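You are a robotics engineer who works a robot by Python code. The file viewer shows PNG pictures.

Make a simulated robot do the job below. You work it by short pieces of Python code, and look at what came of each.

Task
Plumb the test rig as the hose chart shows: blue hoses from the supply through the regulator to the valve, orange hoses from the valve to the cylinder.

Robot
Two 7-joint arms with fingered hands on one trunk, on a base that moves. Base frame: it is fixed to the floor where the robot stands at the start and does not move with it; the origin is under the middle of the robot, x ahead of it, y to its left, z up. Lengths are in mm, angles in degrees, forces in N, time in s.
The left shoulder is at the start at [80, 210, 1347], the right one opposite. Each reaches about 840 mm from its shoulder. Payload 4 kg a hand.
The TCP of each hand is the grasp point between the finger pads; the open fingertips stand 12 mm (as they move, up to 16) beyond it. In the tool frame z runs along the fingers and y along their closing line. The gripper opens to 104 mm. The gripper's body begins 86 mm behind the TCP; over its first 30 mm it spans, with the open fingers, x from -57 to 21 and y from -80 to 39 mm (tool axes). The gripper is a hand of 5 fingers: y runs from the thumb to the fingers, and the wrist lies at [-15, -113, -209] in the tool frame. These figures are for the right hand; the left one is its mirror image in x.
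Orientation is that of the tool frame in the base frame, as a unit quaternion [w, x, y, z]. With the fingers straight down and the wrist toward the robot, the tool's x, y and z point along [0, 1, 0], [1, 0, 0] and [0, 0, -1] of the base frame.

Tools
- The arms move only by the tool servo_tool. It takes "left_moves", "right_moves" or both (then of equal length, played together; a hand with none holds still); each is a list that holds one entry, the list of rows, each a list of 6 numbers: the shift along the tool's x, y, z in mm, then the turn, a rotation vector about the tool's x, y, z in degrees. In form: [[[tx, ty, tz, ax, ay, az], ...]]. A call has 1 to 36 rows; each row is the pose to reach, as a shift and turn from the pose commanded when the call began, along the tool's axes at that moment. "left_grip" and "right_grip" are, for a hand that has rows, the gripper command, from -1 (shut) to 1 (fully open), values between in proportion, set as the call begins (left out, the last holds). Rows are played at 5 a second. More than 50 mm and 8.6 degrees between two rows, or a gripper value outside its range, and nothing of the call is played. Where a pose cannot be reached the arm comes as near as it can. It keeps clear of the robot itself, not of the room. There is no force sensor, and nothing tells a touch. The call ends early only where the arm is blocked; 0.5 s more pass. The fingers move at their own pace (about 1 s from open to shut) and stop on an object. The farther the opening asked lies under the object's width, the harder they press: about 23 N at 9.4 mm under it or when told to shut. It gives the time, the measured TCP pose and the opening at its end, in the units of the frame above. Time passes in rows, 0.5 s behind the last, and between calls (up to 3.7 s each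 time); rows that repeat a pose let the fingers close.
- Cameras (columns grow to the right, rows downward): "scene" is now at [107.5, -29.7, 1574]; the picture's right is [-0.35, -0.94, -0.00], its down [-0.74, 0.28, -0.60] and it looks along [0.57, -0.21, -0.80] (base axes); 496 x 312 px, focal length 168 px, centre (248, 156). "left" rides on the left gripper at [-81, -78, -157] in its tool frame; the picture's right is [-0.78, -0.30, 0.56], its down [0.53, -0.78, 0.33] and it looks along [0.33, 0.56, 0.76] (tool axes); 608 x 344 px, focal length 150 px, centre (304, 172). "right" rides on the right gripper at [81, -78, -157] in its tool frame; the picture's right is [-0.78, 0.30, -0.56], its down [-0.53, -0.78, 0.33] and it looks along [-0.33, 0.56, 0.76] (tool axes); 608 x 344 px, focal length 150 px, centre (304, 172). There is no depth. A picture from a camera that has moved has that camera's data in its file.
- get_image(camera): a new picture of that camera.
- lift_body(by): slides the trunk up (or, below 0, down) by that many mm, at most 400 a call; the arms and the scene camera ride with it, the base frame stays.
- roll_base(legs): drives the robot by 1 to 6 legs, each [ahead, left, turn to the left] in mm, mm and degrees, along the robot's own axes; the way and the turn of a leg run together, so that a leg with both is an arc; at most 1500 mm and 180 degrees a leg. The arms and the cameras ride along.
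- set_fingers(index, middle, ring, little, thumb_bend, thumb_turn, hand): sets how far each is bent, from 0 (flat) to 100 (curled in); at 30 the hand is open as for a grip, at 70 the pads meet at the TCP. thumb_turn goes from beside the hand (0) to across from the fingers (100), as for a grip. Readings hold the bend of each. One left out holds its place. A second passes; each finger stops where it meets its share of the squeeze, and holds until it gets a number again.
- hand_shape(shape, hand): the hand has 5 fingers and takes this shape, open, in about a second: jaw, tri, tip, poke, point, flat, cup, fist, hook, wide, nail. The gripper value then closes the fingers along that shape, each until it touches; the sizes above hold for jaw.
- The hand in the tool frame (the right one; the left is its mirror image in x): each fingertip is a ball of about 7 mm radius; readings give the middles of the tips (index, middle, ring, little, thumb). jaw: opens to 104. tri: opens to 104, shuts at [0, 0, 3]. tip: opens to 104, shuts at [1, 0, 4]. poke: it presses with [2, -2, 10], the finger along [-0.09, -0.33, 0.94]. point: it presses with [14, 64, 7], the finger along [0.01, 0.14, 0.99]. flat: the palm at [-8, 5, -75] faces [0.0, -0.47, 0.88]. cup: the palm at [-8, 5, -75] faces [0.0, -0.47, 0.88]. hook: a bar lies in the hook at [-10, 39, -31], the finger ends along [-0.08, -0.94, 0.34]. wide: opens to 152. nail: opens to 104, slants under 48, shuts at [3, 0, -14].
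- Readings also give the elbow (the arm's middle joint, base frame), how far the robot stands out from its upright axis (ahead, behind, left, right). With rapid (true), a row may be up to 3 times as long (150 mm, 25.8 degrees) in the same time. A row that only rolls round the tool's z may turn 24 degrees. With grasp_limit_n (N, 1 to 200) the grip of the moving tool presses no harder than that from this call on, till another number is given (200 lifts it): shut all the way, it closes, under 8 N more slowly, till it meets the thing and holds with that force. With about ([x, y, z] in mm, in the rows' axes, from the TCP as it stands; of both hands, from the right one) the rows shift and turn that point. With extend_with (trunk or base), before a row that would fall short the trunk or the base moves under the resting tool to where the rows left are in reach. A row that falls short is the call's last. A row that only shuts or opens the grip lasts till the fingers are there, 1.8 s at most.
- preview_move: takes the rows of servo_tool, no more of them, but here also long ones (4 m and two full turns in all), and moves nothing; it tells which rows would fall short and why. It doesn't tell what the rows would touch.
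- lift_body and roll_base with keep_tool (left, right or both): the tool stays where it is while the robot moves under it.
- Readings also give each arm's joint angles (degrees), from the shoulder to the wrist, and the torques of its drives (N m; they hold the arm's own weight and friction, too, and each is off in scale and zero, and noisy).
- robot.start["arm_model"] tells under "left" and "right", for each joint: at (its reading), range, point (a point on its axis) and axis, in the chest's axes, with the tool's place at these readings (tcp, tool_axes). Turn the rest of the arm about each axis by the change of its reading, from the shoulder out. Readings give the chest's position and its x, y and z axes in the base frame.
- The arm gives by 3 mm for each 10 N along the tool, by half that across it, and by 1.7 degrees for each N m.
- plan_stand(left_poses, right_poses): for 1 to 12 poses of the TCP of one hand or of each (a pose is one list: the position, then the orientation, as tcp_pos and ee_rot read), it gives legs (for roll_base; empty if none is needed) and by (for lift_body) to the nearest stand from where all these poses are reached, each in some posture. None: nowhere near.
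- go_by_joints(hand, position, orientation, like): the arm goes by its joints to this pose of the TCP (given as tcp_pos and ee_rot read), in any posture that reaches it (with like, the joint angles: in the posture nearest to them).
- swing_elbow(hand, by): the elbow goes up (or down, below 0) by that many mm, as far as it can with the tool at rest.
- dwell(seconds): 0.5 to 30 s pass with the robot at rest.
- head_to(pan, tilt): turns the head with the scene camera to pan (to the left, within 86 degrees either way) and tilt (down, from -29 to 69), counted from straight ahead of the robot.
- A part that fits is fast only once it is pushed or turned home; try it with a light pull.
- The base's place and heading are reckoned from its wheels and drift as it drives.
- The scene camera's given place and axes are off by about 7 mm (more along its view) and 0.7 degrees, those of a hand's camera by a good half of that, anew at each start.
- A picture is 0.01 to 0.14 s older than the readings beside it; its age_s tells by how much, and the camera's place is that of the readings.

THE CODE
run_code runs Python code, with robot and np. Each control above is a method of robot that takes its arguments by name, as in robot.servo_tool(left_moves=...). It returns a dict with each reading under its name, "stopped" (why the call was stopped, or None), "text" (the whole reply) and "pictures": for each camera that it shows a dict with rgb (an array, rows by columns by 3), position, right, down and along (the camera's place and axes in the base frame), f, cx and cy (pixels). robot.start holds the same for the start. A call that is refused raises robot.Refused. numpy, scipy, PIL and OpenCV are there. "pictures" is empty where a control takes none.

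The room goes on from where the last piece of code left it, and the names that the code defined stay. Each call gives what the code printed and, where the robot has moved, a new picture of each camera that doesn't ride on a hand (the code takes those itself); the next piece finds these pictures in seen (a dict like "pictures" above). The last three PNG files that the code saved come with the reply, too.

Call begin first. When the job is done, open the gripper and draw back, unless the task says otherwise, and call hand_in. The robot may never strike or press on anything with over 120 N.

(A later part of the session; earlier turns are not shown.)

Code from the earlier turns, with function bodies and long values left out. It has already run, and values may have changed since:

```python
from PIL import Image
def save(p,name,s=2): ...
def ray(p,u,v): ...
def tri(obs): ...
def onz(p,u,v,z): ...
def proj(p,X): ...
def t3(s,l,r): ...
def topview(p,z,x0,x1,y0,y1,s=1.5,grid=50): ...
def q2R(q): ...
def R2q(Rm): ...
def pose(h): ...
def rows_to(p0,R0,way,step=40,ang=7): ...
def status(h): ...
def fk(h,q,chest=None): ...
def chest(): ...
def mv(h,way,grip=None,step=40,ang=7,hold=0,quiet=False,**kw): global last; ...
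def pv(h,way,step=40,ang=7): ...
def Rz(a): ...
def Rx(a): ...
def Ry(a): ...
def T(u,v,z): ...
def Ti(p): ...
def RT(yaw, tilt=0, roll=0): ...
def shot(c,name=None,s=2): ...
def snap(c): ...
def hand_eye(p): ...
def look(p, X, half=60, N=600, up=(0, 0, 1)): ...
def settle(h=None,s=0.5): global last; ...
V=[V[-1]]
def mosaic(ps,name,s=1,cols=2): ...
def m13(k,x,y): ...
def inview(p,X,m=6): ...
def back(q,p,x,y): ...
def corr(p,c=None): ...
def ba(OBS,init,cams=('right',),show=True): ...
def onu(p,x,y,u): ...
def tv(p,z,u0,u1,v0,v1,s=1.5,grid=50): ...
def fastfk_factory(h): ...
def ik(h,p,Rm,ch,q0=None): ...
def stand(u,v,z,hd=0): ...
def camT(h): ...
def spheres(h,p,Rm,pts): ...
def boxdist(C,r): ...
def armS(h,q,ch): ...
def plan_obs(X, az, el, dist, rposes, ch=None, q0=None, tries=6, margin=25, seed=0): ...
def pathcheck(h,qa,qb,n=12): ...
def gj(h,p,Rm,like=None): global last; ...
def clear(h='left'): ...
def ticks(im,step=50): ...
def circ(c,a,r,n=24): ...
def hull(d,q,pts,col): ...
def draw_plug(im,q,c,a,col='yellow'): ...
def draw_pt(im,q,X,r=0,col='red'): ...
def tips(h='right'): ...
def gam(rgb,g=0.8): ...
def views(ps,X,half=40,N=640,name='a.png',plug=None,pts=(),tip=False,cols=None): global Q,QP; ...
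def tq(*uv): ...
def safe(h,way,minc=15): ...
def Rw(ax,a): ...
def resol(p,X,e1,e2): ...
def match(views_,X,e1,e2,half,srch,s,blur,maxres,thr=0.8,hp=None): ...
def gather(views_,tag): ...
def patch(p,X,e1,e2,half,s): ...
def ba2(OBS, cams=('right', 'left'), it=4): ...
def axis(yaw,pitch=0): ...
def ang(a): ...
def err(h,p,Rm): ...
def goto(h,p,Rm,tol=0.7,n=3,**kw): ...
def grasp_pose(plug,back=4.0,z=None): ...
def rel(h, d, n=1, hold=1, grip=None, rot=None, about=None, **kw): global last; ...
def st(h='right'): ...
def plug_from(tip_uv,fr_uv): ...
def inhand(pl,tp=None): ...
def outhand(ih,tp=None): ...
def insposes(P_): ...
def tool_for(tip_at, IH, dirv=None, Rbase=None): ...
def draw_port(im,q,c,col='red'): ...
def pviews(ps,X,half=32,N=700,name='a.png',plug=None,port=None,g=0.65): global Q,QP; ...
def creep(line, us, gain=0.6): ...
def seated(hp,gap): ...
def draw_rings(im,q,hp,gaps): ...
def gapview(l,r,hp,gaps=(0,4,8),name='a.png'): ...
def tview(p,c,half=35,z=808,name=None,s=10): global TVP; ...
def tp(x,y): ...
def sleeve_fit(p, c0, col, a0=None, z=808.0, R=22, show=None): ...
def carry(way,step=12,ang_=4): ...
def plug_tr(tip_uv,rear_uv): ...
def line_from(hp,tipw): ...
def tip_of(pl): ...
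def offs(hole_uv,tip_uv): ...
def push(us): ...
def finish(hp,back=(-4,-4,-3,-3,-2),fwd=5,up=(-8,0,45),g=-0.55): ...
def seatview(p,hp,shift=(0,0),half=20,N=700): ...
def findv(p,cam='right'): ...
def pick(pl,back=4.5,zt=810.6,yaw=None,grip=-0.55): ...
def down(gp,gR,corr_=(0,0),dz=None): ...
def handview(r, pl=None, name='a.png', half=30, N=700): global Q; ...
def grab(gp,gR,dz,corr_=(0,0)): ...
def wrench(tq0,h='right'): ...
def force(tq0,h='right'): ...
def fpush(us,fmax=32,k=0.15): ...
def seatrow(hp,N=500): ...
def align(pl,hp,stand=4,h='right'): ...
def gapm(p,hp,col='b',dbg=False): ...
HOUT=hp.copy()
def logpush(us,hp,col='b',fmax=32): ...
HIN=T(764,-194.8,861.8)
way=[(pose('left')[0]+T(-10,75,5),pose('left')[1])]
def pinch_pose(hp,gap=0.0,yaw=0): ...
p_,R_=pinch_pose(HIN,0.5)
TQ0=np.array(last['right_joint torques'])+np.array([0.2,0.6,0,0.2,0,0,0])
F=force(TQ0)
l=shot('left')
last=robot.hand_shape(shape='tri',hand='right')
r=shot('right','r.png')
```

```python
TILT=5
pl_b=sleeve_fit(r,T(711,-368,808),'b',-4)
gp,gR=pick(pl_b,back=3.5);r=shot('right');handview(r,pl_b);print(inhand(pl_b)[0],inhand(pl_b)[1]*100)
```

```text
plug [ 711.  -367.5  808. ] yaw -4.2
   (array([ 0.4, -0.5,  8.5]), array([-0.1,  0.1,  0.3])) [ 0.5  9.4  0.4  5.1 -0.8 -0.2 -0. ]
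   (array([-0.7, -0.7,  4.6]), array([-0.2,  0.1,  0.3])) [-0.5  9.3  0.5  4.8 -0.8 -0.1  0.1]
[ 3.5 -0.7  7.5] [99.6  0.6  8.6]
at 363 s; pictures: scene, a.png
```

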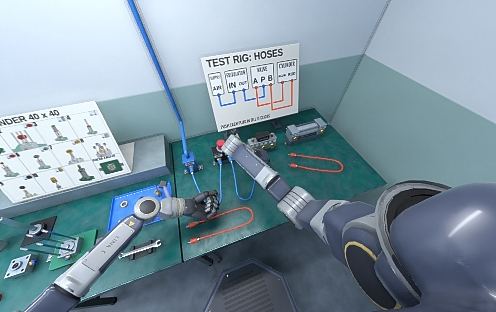

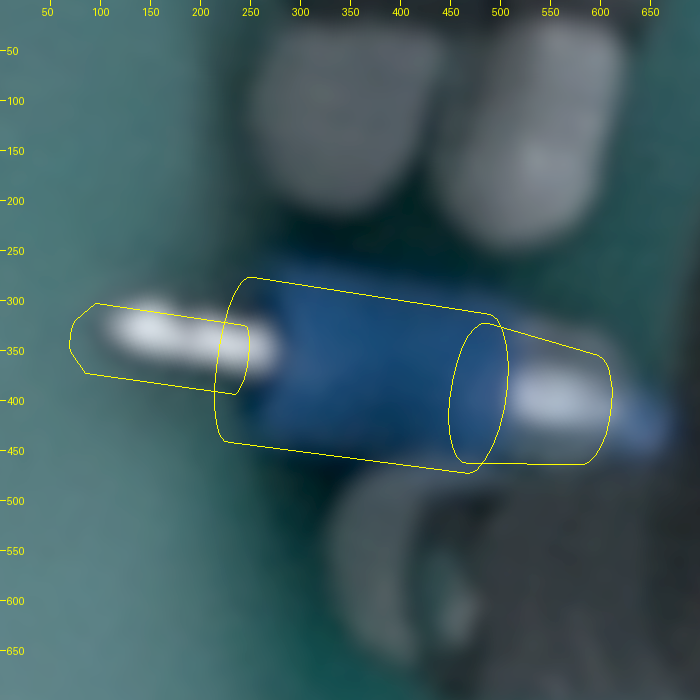

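```python
r=grab(gp,gR,6.8,(-1.3,0))
```

```text
[-3.  -0.7  3. ] [-0.4  9.4  0.6  4.7 -0.7 -0.1  0.1]
   [-2.4 -0.   1. ] [-0.   7.2  0.2  3.5 -0.1  0.2 -0. ]
right t 365.7 [ 707.  -366.9  812.5] x-axis (-4.1, 5.3) open 7.6 tips [[8.8, 12.7, 4.7], [-8.6, 11.5, 2.8], [-0.4, -11.2, 3.5]] tq [-0.59, 6.71, 0.49, 3.44, 0.18, -0.05, -0.08]
right t 366.8 [ 706.8 -366.   823.2] x-axis (-4.2, 5.2) open 6.6 tips [[10.1, 11.3, 4.9], [-8.6, 11.5, 2.8], [-0.4, -11.2, 3.5]] tq [-0.22, 9.87, 0.7, 4.79, -0.8, -0.17, 0.01]
right t 368.8 [ 706.8 -366.   823.2] x-axis (-4.2, 5.2) open 6.6 tips [[8.5, 11.3, 5.3], [-8.6, 11.5, 2.8], [-0.4, -11.2, 3.5]] tq [0.06, 9.73, 0.57, 4.96, -0.76, -0.23, -0.01]
at 369 s; pictures: scene, a.png
```

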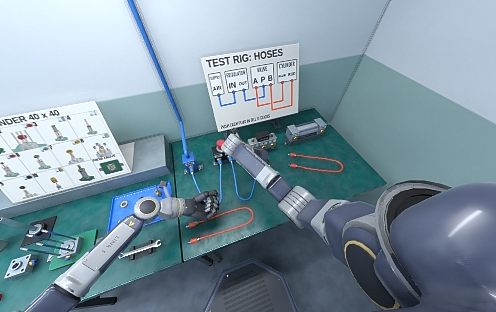

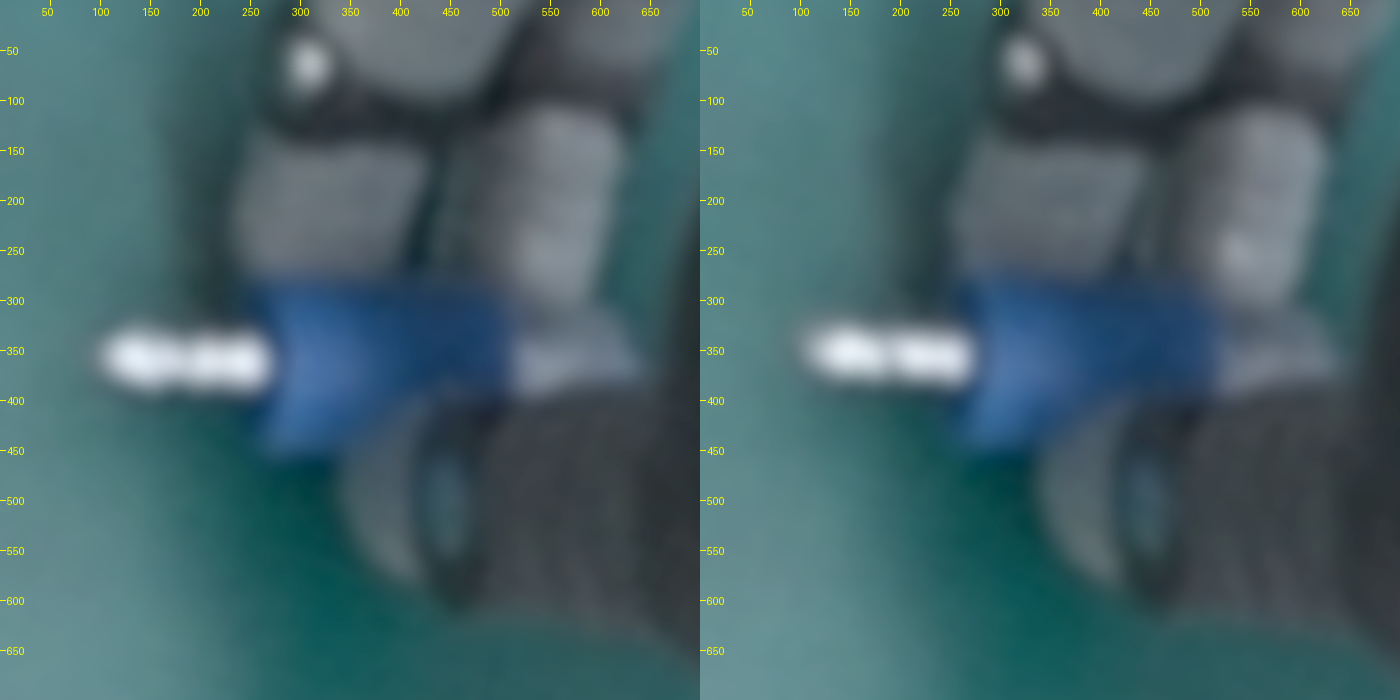

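```python
HP_=T(764.5,-420.5,862)
ok=carry([(T(705,-390,850),RT(-5,TILT)),(T(715,-420,864),RT(-6,TILT))],step=14)
def ob_for(hp,q0=None,yaw=-6):
    return plan_obs(hp-T(20,0,0),57,30,200,[(hp-T(14,0,-4),RT(yaw,5)),(hp-T(50,0,-4),RT(yaw,10))],q0=np.array(last['left_joint angles']) if q0 is None else q0,tries=2,margin=20)
o=ob_for(HP_)
way=[(o[0]+T(0,100,8),o[1]),(o[0]+T(0,15,2),o[1])]
if ok and safe('left',way): mv('left',way,step=30,hold=1);clear()
settle();l=shot('left');r=shot('right')
pviews([l,r],HP_-T(26,0,0),38,port=HP_)
```

```text
right t 369.8 [ 705.1 -388.7  850.2] x-axis (-5.0, 5.2) open 6.6 tips [[8.5, 11.3, 5.3], [-8.6, 11.5, 2.8], [-0.4, -11.2, 3.5]] tq [0.36, 9.96, 0.74, 4.9, -0.79, -0.23, 0.0]
right t 370.8 [ 715.7 -421.7  865.3] x-axis (-5.9, 5.0) open 6.6 tips [[8.5, 11.3, 5.3], [-8.6, 11.5, 2.8], [-0.4, -11.2, 3.5]] tq [0.13, 9.85, 0.76, 4.71, -0.82, -0.07, 0.03]
cost 8.49 q [ -7.5  41.7 -72.9  51.6 -53.7  29.  -95.1] tcp [ 586.7 -423.3  917.8] cam [ 667.9 -248.1  942.3] D 205 uv [398.6  75.8] clear 19.0 28.0 135.0 ztool [ -1.2 -94.8  31.8]
safe? [20.8 37.7  0. ] rows 7 q [ -3.8  39.7 -72.2  54.9 -59.3  30.6 -92.3]
left t 373.9 tcp [ 641.6 -321.4  918.2] open 96.2 J [ -3.5  39.3 -71.4  55.1 -60.8  31.  -91.7] elb [409.6, 140.5, 1029.1] stop None
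[(21, 36)]
at 374 s; pictures: scene, a.png
```

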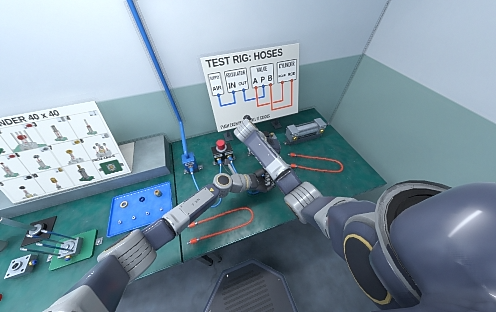

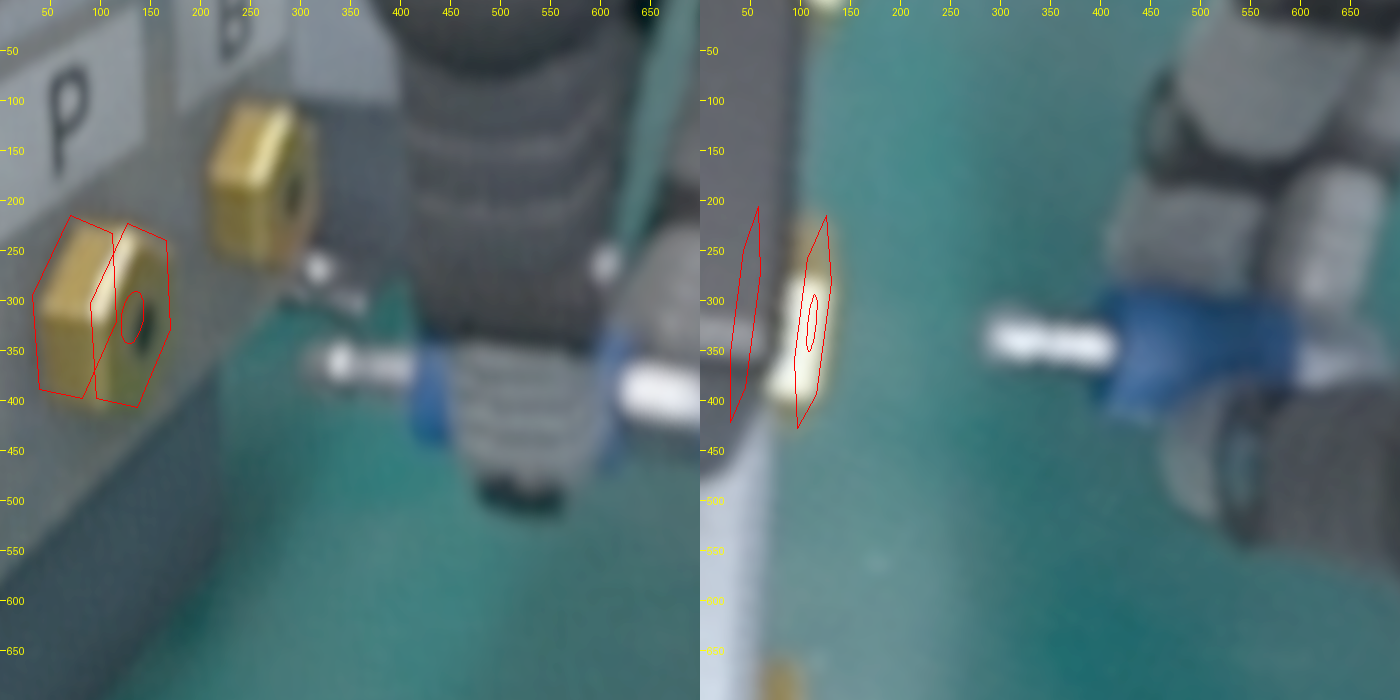

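```python
hp,e=tq((143,329),(113,328));print('hole',Ti(hp),e)
pl=plug_tr([(302,362),(280,336)],[(628,403),(602,355)]);print(inhand(pl)[0],inhand(pl)[1]*100)
pviews([l,r],HP_-T(26,0,0),38,port=hp,plug=pl,name='b.png')
align(pl,hp,4.5)
l=shot('left');r=shot('right');pviews([l,r],hp-T(16,0,0),28)
```

```text
hole [ 763.8 -420.9  860.4] [0.4, 0.4]
tip [ 745.2 -422.8  858.4] [0.2, 0.2] rear [ 707.8 -423.9  859.5] [0.7, 0.7] len 37.4 ang (1.7, -1.8)
[4.5 0.6 4.5] [ 98.4 -13.2  11.9]
rot [ 0.  -1.8 -1.7] off [18.6  1.9  2. ]
at 376 s; pictures: scene, b.png, a.png
```

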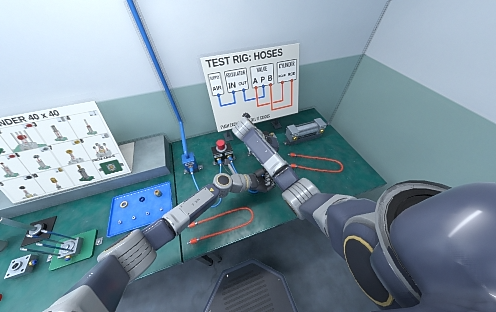

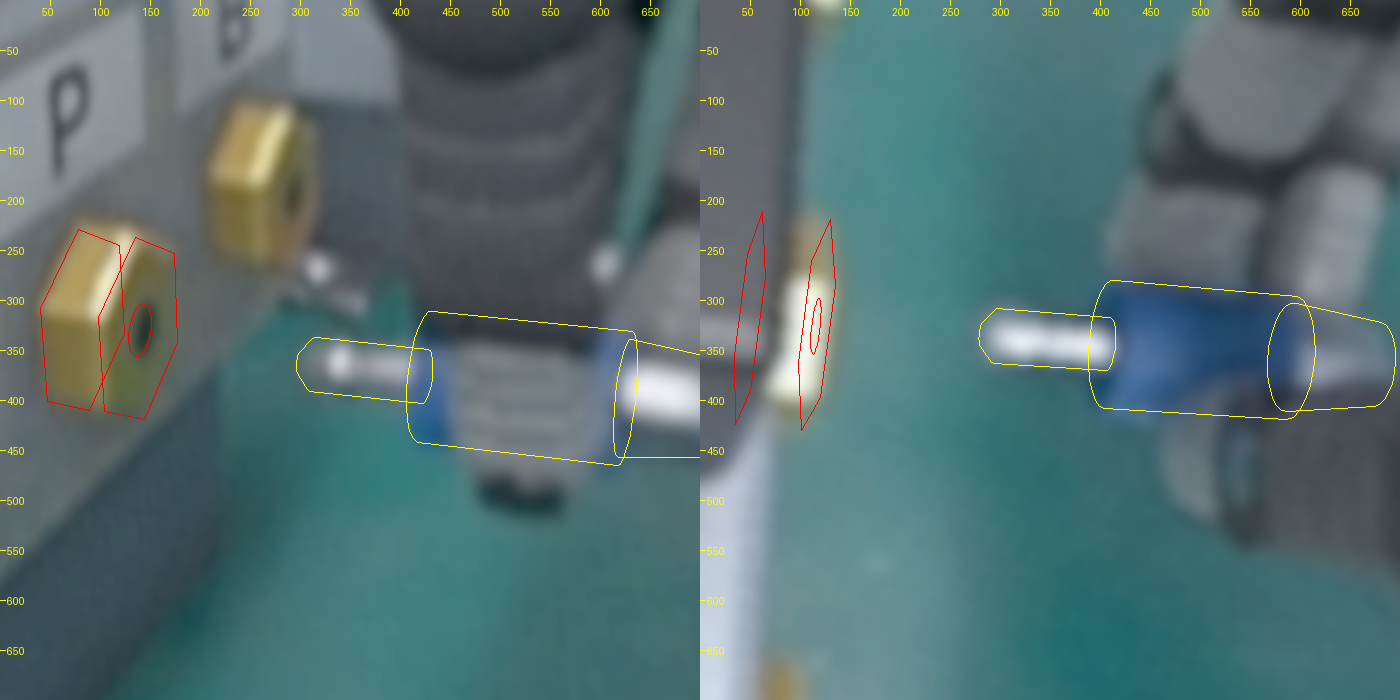

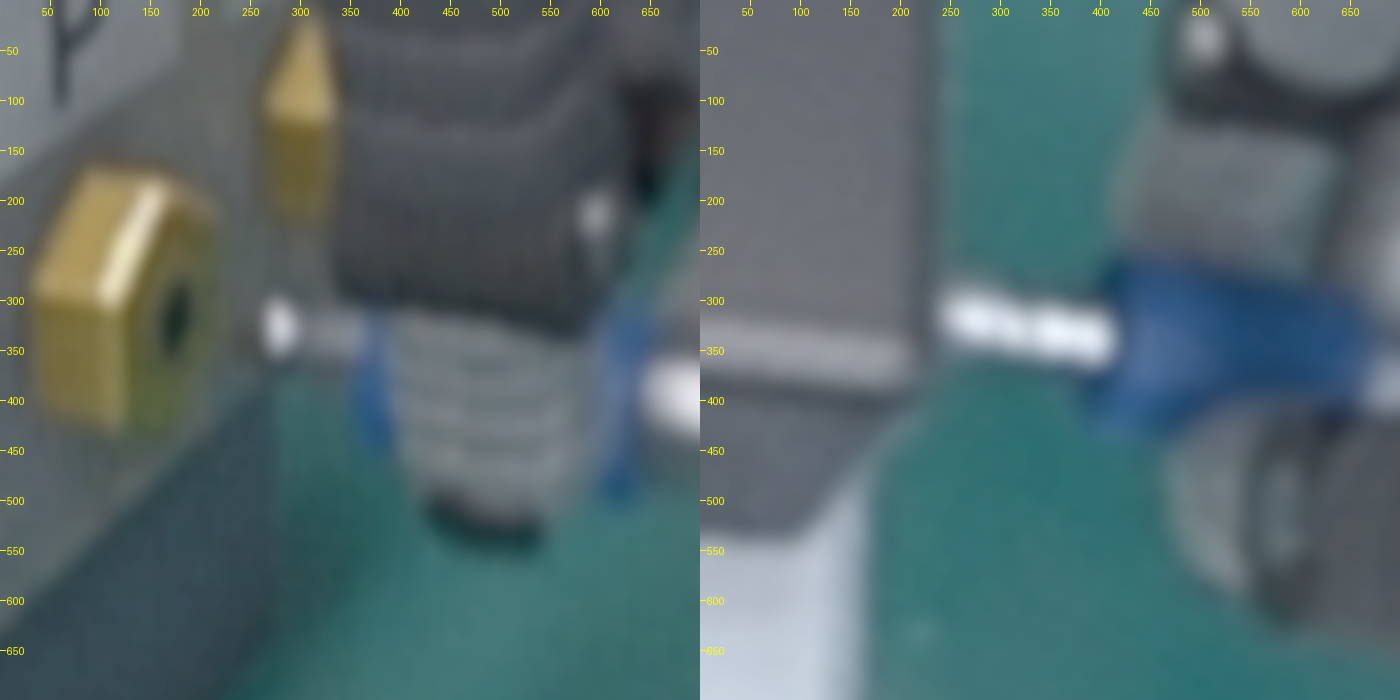

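```python
print(proj(Q[1],hp))
_,d=offs([(176,320),tuple(proj(Q[1],hp))],[(232,325),(235,313)])
push([(1,0.7*d[1],d[2])]);TQ0=np.array(last['right_joint torques'])+np.array([0,0.3,0,0,0,0,0])
fpush([3,2.5,2.5],fmax=5)
l=shot('left');r=shot('right');pviews([l,r],hp-T(16,0,0),28)
```

```text
[154.3 328.9]
hole [ 763.6 -421.1  860.1] [0.2, 0.2] tip [ 758.1 -422.3  860.6] [0.8, 0.8] offset [ 5.5  1.2 -0.5]
  [ 729.8 -418.4  863.7] 6.3 [-0.2 10.1  0.5  5.1 -0.9 -0.2  0.1]
  3 [ 733.  -418.4  865.2] 6.3 F [ 0.4 -0.1 -0.7]
  2.5 [ 735.  -418.2  864.9] 6.3 F [ 0.4 -0.4 -1.2]
  2.5 [ 736.5 -418.9  865.8] 6.3 F [ 1.9 -0.7 -1.6]
at 379 s; pictures: scene, a.png
```

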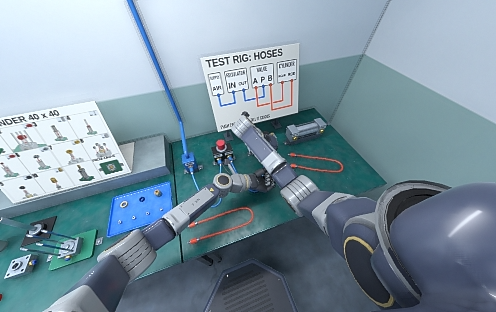

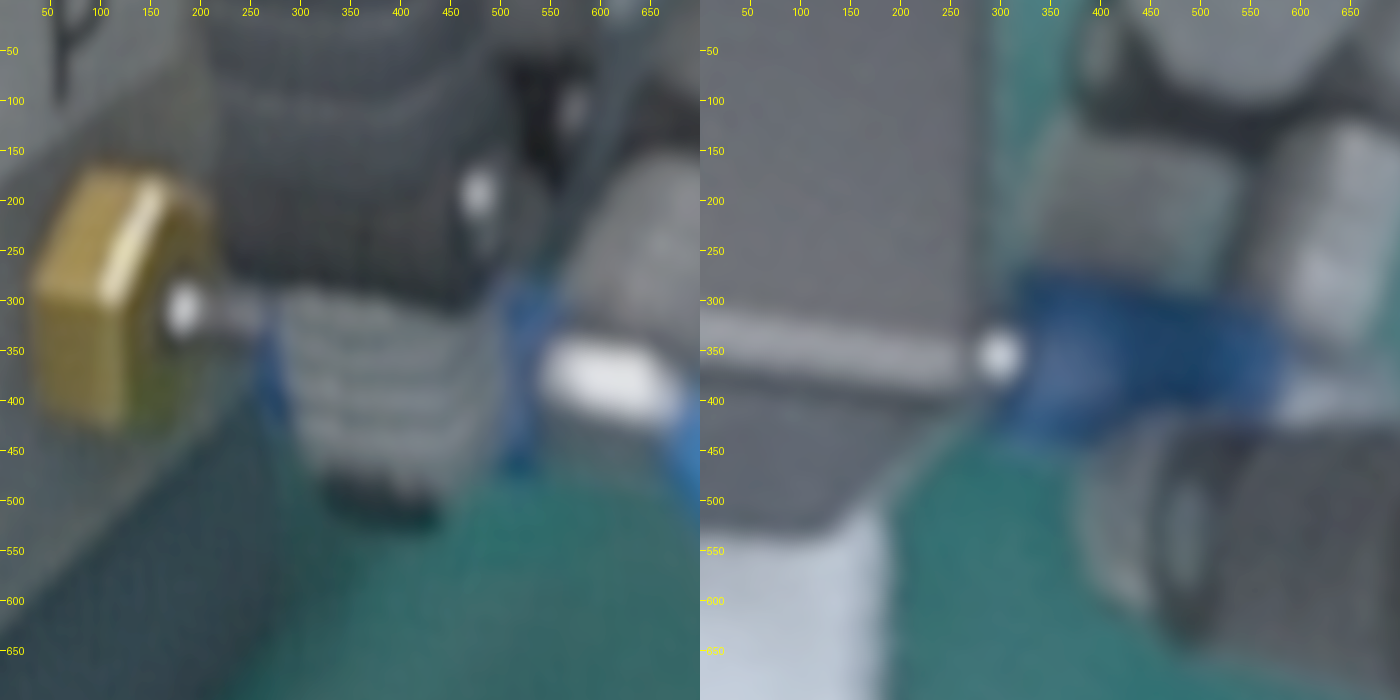

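```python
fpush([2.5,2,2,2,1.5,1.5],fmax=9.5)
l=shot('left');r=shot('right');gapview(l,r,hp,name='b.png')
F=force(TQ0);fpush([-(F[0]-1)/1.7])
rel('right',(0,0,0),hold=2,grip=-0.6);rel('right',(-4,0,30),n=3);rel('right',(-24,0,14),n=2);settle()
l=shot('left');r=shot('right');print(gapm(r,hp));pviews([l,r],hp-T(24,0,0),36,port=hp)
```

```text
2.5 [ 737.7 -418.4  865.7] 6.3 F [ 3.9  0.  -1.3]
  2 [ 741.1 -418.9  864.5] 6.3 F [ 4.   0.3 -1.6]
  2 [ 742.3 -418.9  865.5] 6.3 F [ 4.2  0.9 -1.3]
  2 [ 741.9 -418.9  863.4] 6.3 F [ 7.1  0.7 -1.8]
  1.5 [ 742.4 -419.3  865.1] 6.3 F [ 8.3  1.5 -0.9]
  1.5 [ 743.8 -419.8  865.1] 6.3 F [ 9.9  1.5 -1.5]
  -5.262700692694342 [ 742.5 -418.3  866.5] 6.2 F [3.2 1.  0.1]
3.62
at 387 s; pictures: scene, b.png, a.png
```

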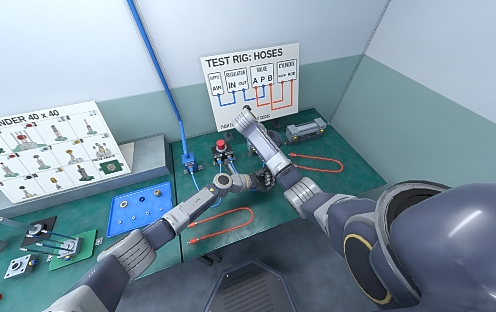

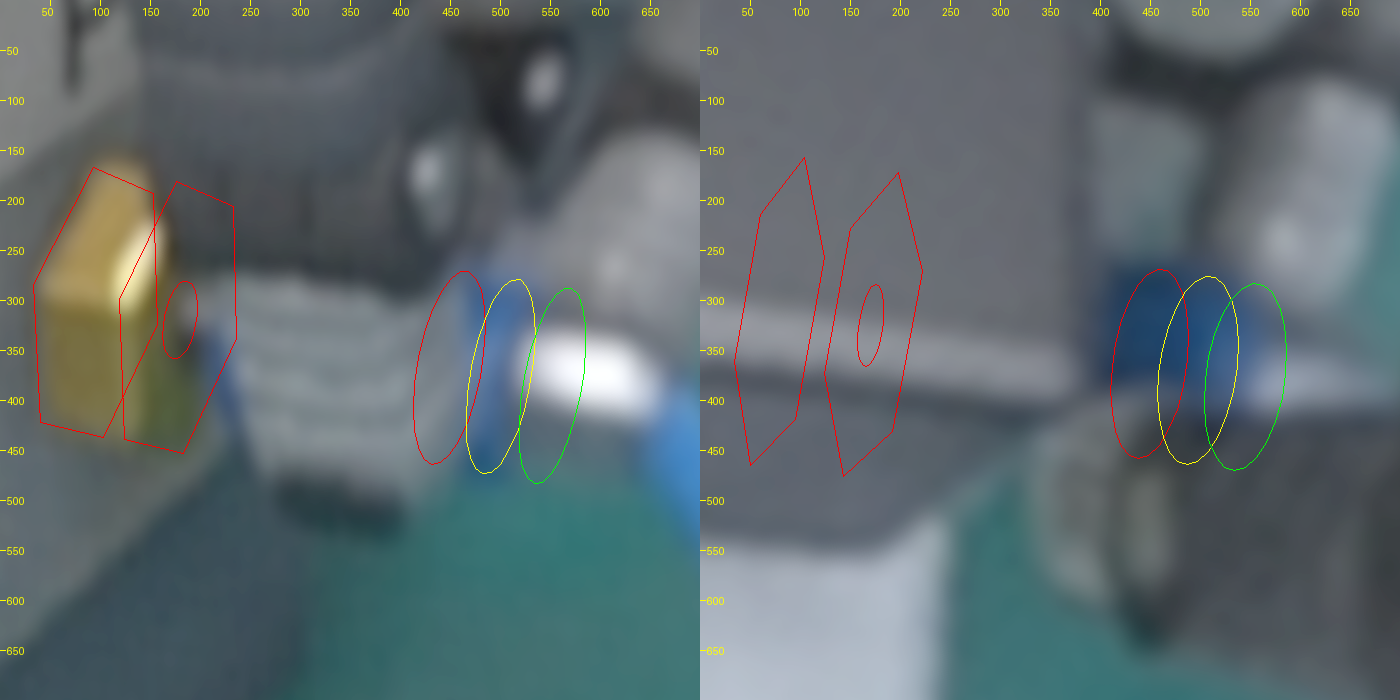

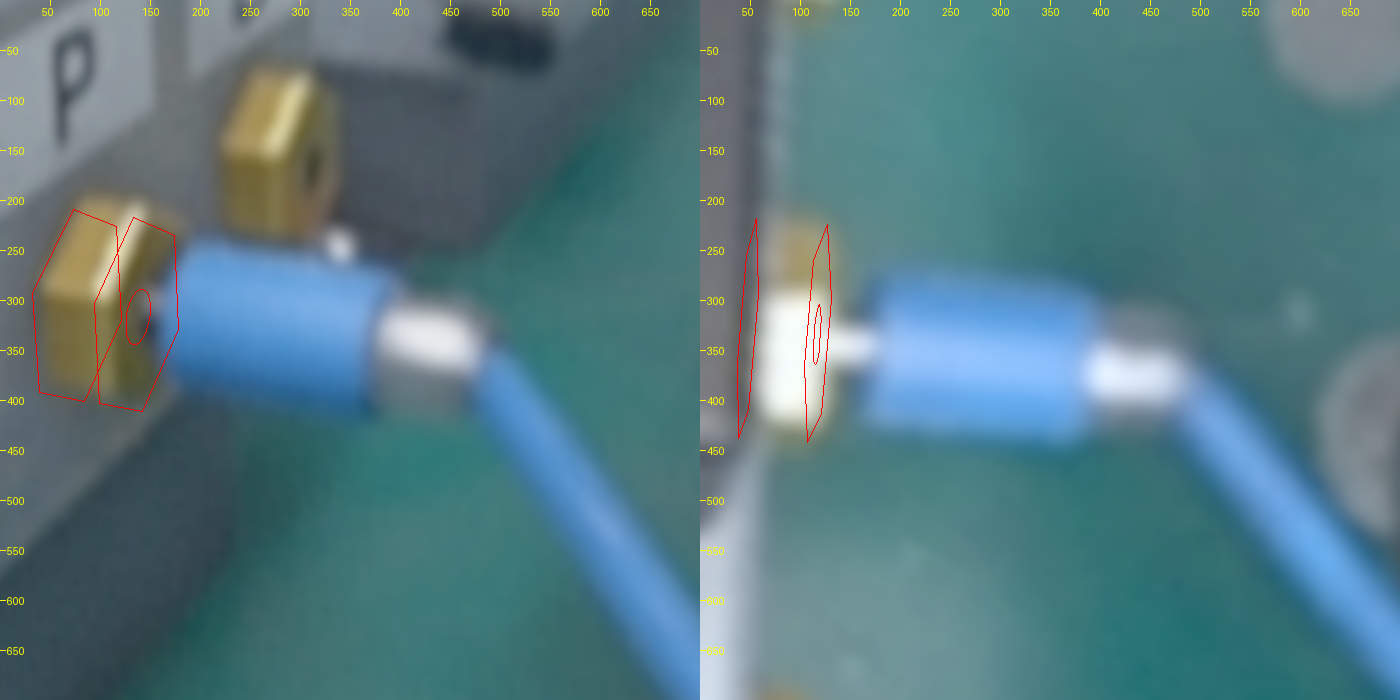

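```python
def pinch_at(hp,gap,back=6.5,dz=2.6,dv=0,tilt=14):
    global TQ0
    p_=hp-T(gap+22+back,-dv,-dz);R_=RT(0,tilt)
    mv('right',[(p_+[0,0,35],R_)],step=15,quiet=True,grip=-0.58)
    mv('right',[(p_+[0,0,12],R_)],step=10,quiet=True)
    goto('right',p_,R_,tol=1.2,n=2,step=6)
    l=shot('left');r=shot('right');pviews([l,r],hp-T(24,0,0),36,port=hp,tip=None) if False else None
    pviews([l,r],hp-T(24,0,0),36)
    M=Image.open('a.png');ims=[M.crop((700*i,0,700*i+700,700)) for i in range(2)]
    t=tips()[[0,4]]
    for im,q in zip(ims,Q):
        draw_pt(im,q,t.mean(0));[draw_pt(im,q,x,7,'cyan') for x in t]
    mosaic(ims,'a.png');return l,r
last=robot.hand_shape(shape='tip',hand='right')
rel('right',(0,0,0),hold=2,grip=-0.58)
HP_=hp+T(-0.3,0,0.7)
l,r=pinch_at(HP_,4.0)
```

```text
right at [ 730.9 -421.1  864.1] err [-0.1 -0.2  0.4] [-0.1 -0.   0.1] it 1 open 19.8
at 393 s; pictures: scene, a.png
```

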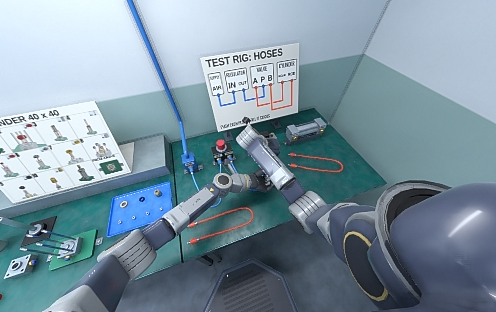

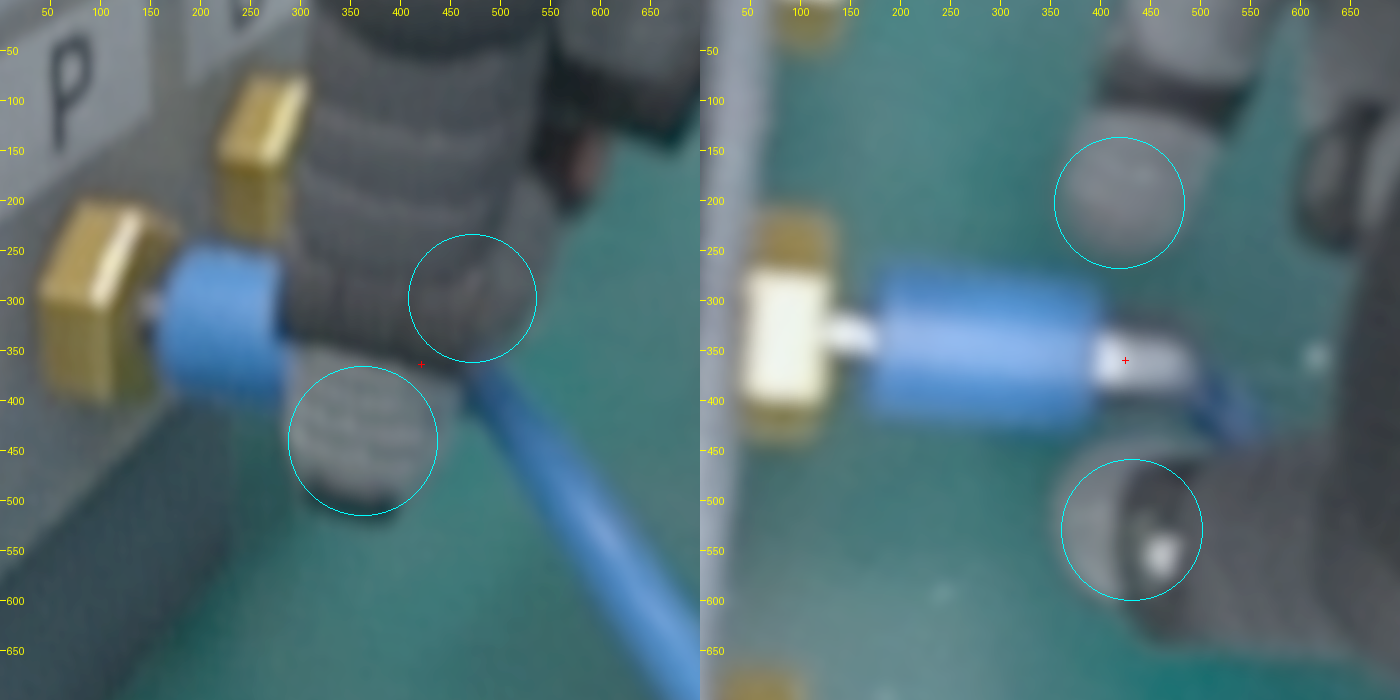

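```python
def click(hp,col='b',fmax=19,n=16):
    global TQ0
    TQ0=np.array(last['right_joint torques'])+np.array([0.1,0.5,0,0.2,0,0,0])
    rel('right',(0,0,0),hold=3,grip=-0.97);st();print(force(TQ0))
    logpush([2,2]+[1.5]*n,hp,col,fmax=fmax)
    l=shot('left');r=shot('right');pviews([l,r],hp-T(24,0,0),36,name='b.png')
def letgo(hp,col='b'):
    F=force(TQ0);logpush([-(F[0]+3)/1.5/3]*3,hp,col)
    F=force(TQ0);logpush([max(0,(3-F[0])/1.5)],hp,col)
    rel('right',(0,0,0),hold=2,grip=-0.58);r=shot('right');print('gap released',gapm(r,hp,col))
    rel('right',(-5,0,40),n=3);settle();r=shot('right');print('gap',gapm(r,hp,col))
    l=shot('left');pviews([l,r],hp-T(24,0,0),36)
rel('right',(-2.5,0,0))
click(HP_)
```

```text
right t 395.6 [ 728.9 -420.   863.9] x-axis (0.1, 14.0) open 4.4 tips [[0.9, 8.5, 4.0], [-9.0, -2.8, -55.7], [-0.2, -12.1, 3.2]] tq [0.01, 9.0, 0.61, 5.13, -0.77, 0.14, 0.03]
[ 0.7 -0.3 -1.2]
  2 [ 728.4 -421.   864.8] F [ 3.8  0.2 -1.6] gap 3.98
  2 [ 729.3 -422.3  862. ] F [ 6.7  0.5 -1.7] gap 4.26
  1.5 [ 729.7 -422.4  862.3] F [ 7.8  1.1 -1.2] gap 4.16
  1.5 [ 731.1 -421.9  861.8] F [10.   0.8 -2.2] gap 3.71
  1.5 [ 730.9 -422.8  862.9] F [11.1  0.3 -2.4] gap 3.65
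  1.5 [ 731.4 -422.   864.3] F [13.1  1.  -2.1] gap 3.14
  1.5 [ 731.8 -422.4  864.8] F [14.8  0.7 -1.2] gap 3.47
  1.5 [ 732.4 -421.8  863.6] F [18.4  0.6 -1.6] gap 3.08
  1.5 [ 732.8 -422.1  863.8] F [20.1  0.2 -0.7] gap 2.71
force limit
at 399 s; pictures: scene, b.png
```

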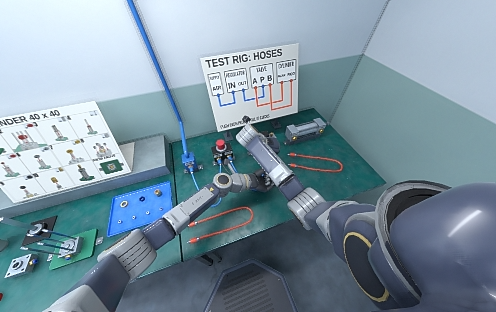

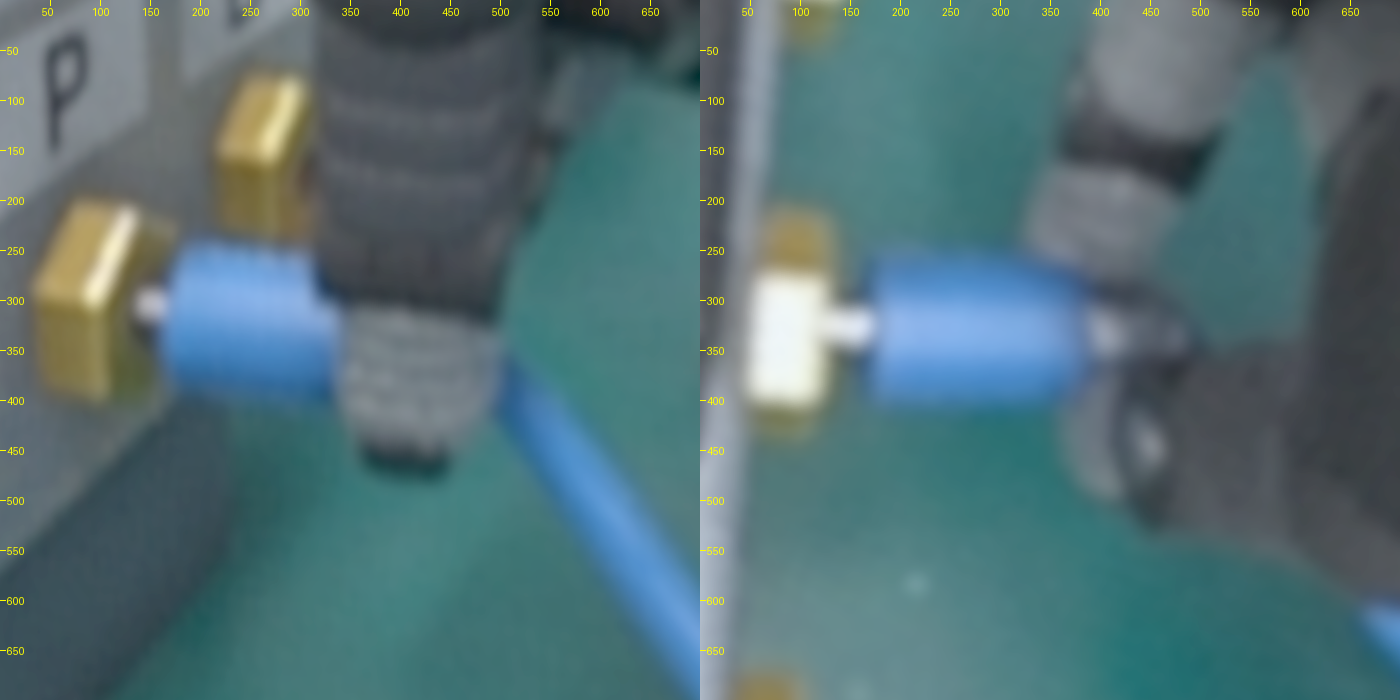

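```python
def step(d,hp,col='b'):
    rel('right',d,hold=0);F=force(TQ0);r=shot('right');V.pop();g=gapm(r,hp,col);print(' ',d,Ti(pose('right')[0]),'F',F,'gap',g);return F,g
for d in [(0,1.2,0),(0,1.0,0),(1.2,0,0),(1.2,0,0)]:
    F,g=step(d,HP_)
    if g<0.3:break
l=shot('left');r=shot('right');pviews([l,r],HP_-T(24,0,0),36)
```

```text
(0, 1.2, 0) [ 732.8 -421.5  863.6] F [19.8  2.3 -1.1] gap 2.49
  (0, 1.0, 0) [ 733.2 -422.5  864.8] F [19.8  2.7 -1.6] gap 2.85
  (1.2, 0, 0) [ 733.6 -422.2  864.9] F [23.2  3.2 -2.5] gap 2.45
  (1.2, 0, 0) [ 733.8 -422.1  864.8] F [23.7  3.8 -2. ] gap 2.47
at 401 s; pictures: scene, a.png
```

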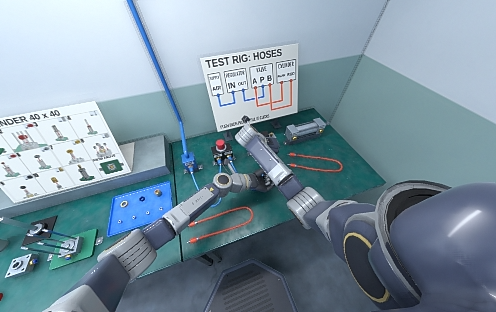

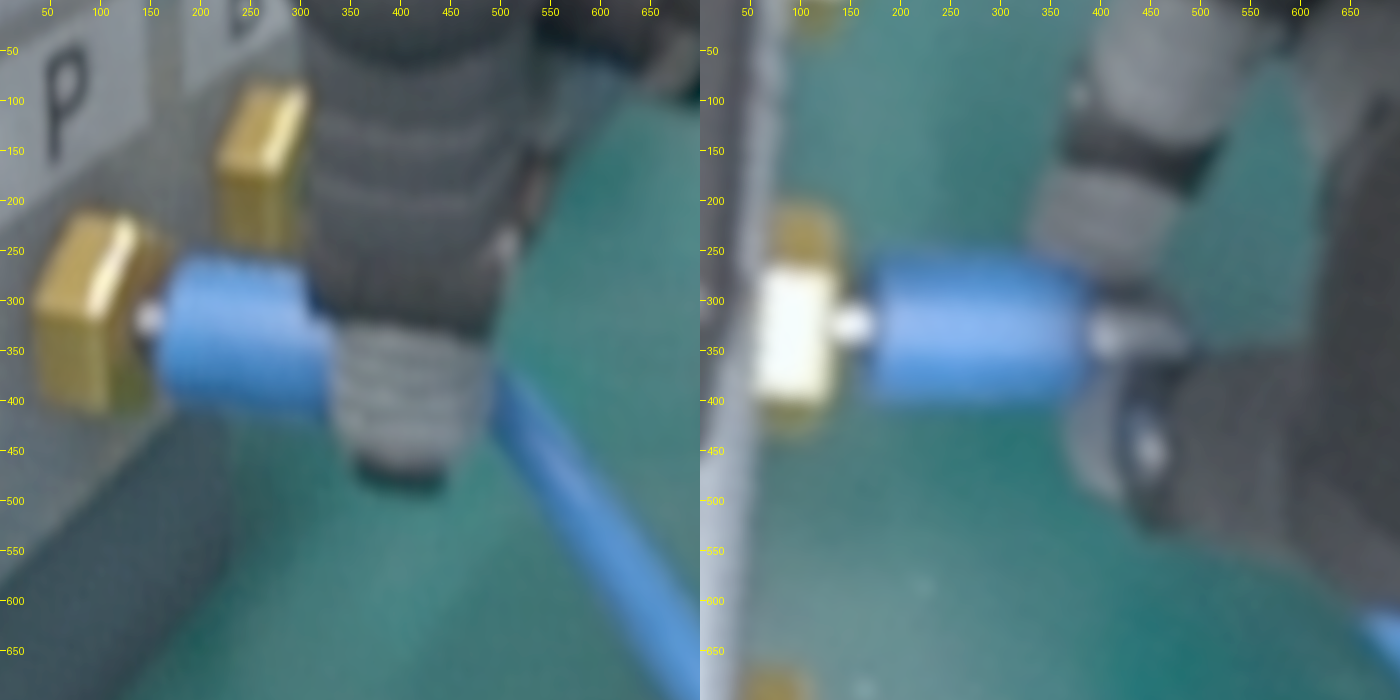

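```python
for d in [(0,1.2,0.4),(0,1.2,0),(0,1.0,0)]:
    F,g=step(d,HP_)
    if g<0.3:break
l=shot('left');r=shot('right');pviews([l,r],HP_-T(24,0,0),36)
```

```text
(0, 1.2, 0.4) [ 737.2 -420.7  864.5] F [19.6  4.1 -2.3] gap -1.26
at 402 s; pictures: scene, a.png
```

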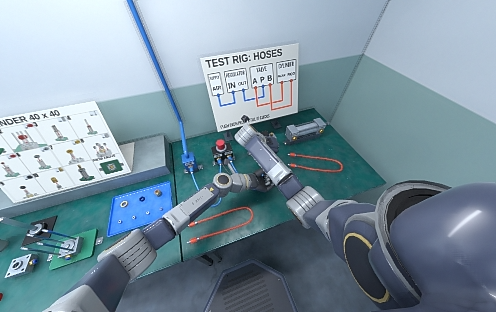

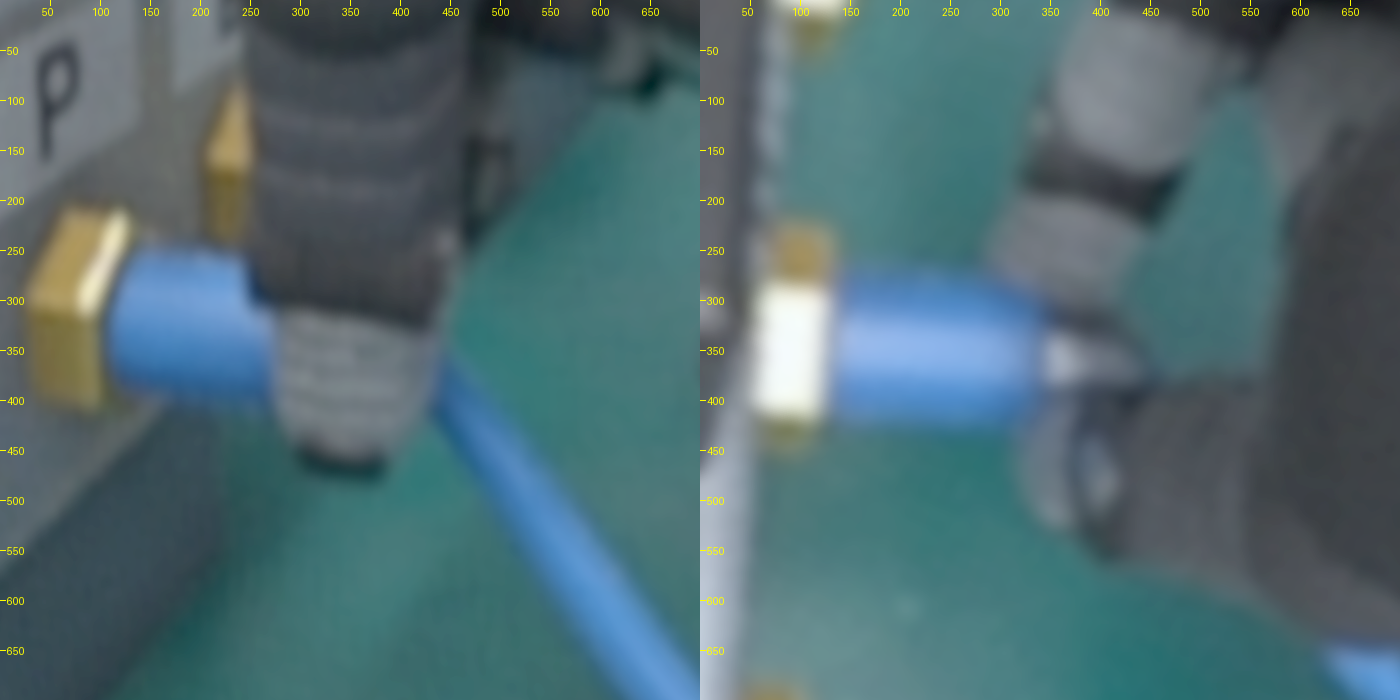

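```python
letgo(HP_)
```

```text
-5.030320896618541 [ 736.7 -420.7  864.9] F [11.4  2.4  0.2] gap -1.27
  -5.030320896618541 [ 735.  -420.4  864.6] F [3.1 2.  1.7] gap -0.71
  -5.030320896618541 [ 734.  -419.2  866.8] F [-6.6  1.1  3. ] gap -0.54
  6.414423534073419 [ 734.3 -420.6  867.3] F [ 2.3 -0.4  0.6] gap -0.61
gap released -0.38
gap 0.05
at 407 s; pictures: scene, a.png
```

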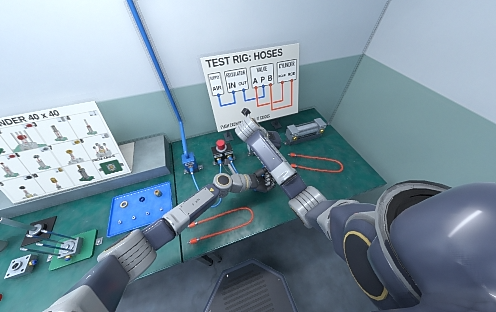

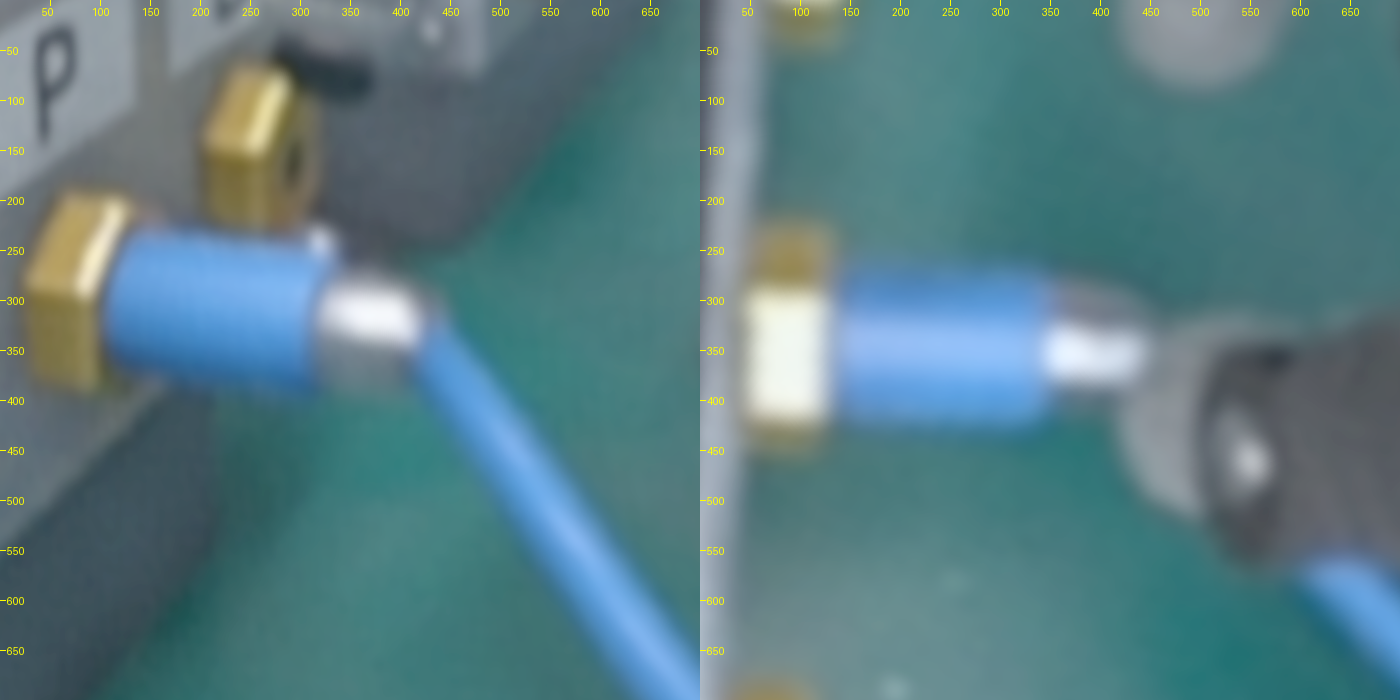

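```python
pl_,Rl_=pose('left')
way=[(pl_+T(-5,150,15),Rl_),(T(560,-20,1000),Rl_)]
if safe('left',way): mv('left',way)
way=[(T(660,-400,930),RT(10,10)),(T(520,-330,900),RT(30,10))]
if safe('right',way): mv('right',way,hold=1)
settle();r=shot('right','r.png');tv(corr(r),805,400,800,-500,50,2).save('a.png')
```

```text
safe? [24.1 62.7  0. ] rows 11 q [ 80.7  47.5 -98.1  88.  -59.9  75.2 -94. ]
left t 409.9 tcp [ 557.5   59.1 1003.8] open 96.2 J [ 81.1  47.  -96.9  88.5 -60.9  76.3 -93. ] elb [211.8, 329.1, 1061.1] stop None
safe? [ 33.2 191.2   0. ] rows 6 q [ 18.2 -13.8 -37.9 121.8 -42.2 -90.7  72.7]
right t 412.5 tcp [ 565.5 -253.2  899.4] open 22.5 J [ 19.9 -12.8 -40.3 121.1 -42.5 -91.5  73.3] elb [202.4, -306.0, 976.7] stop None
at 413 s; pictures: scene, r.png, a.png
```

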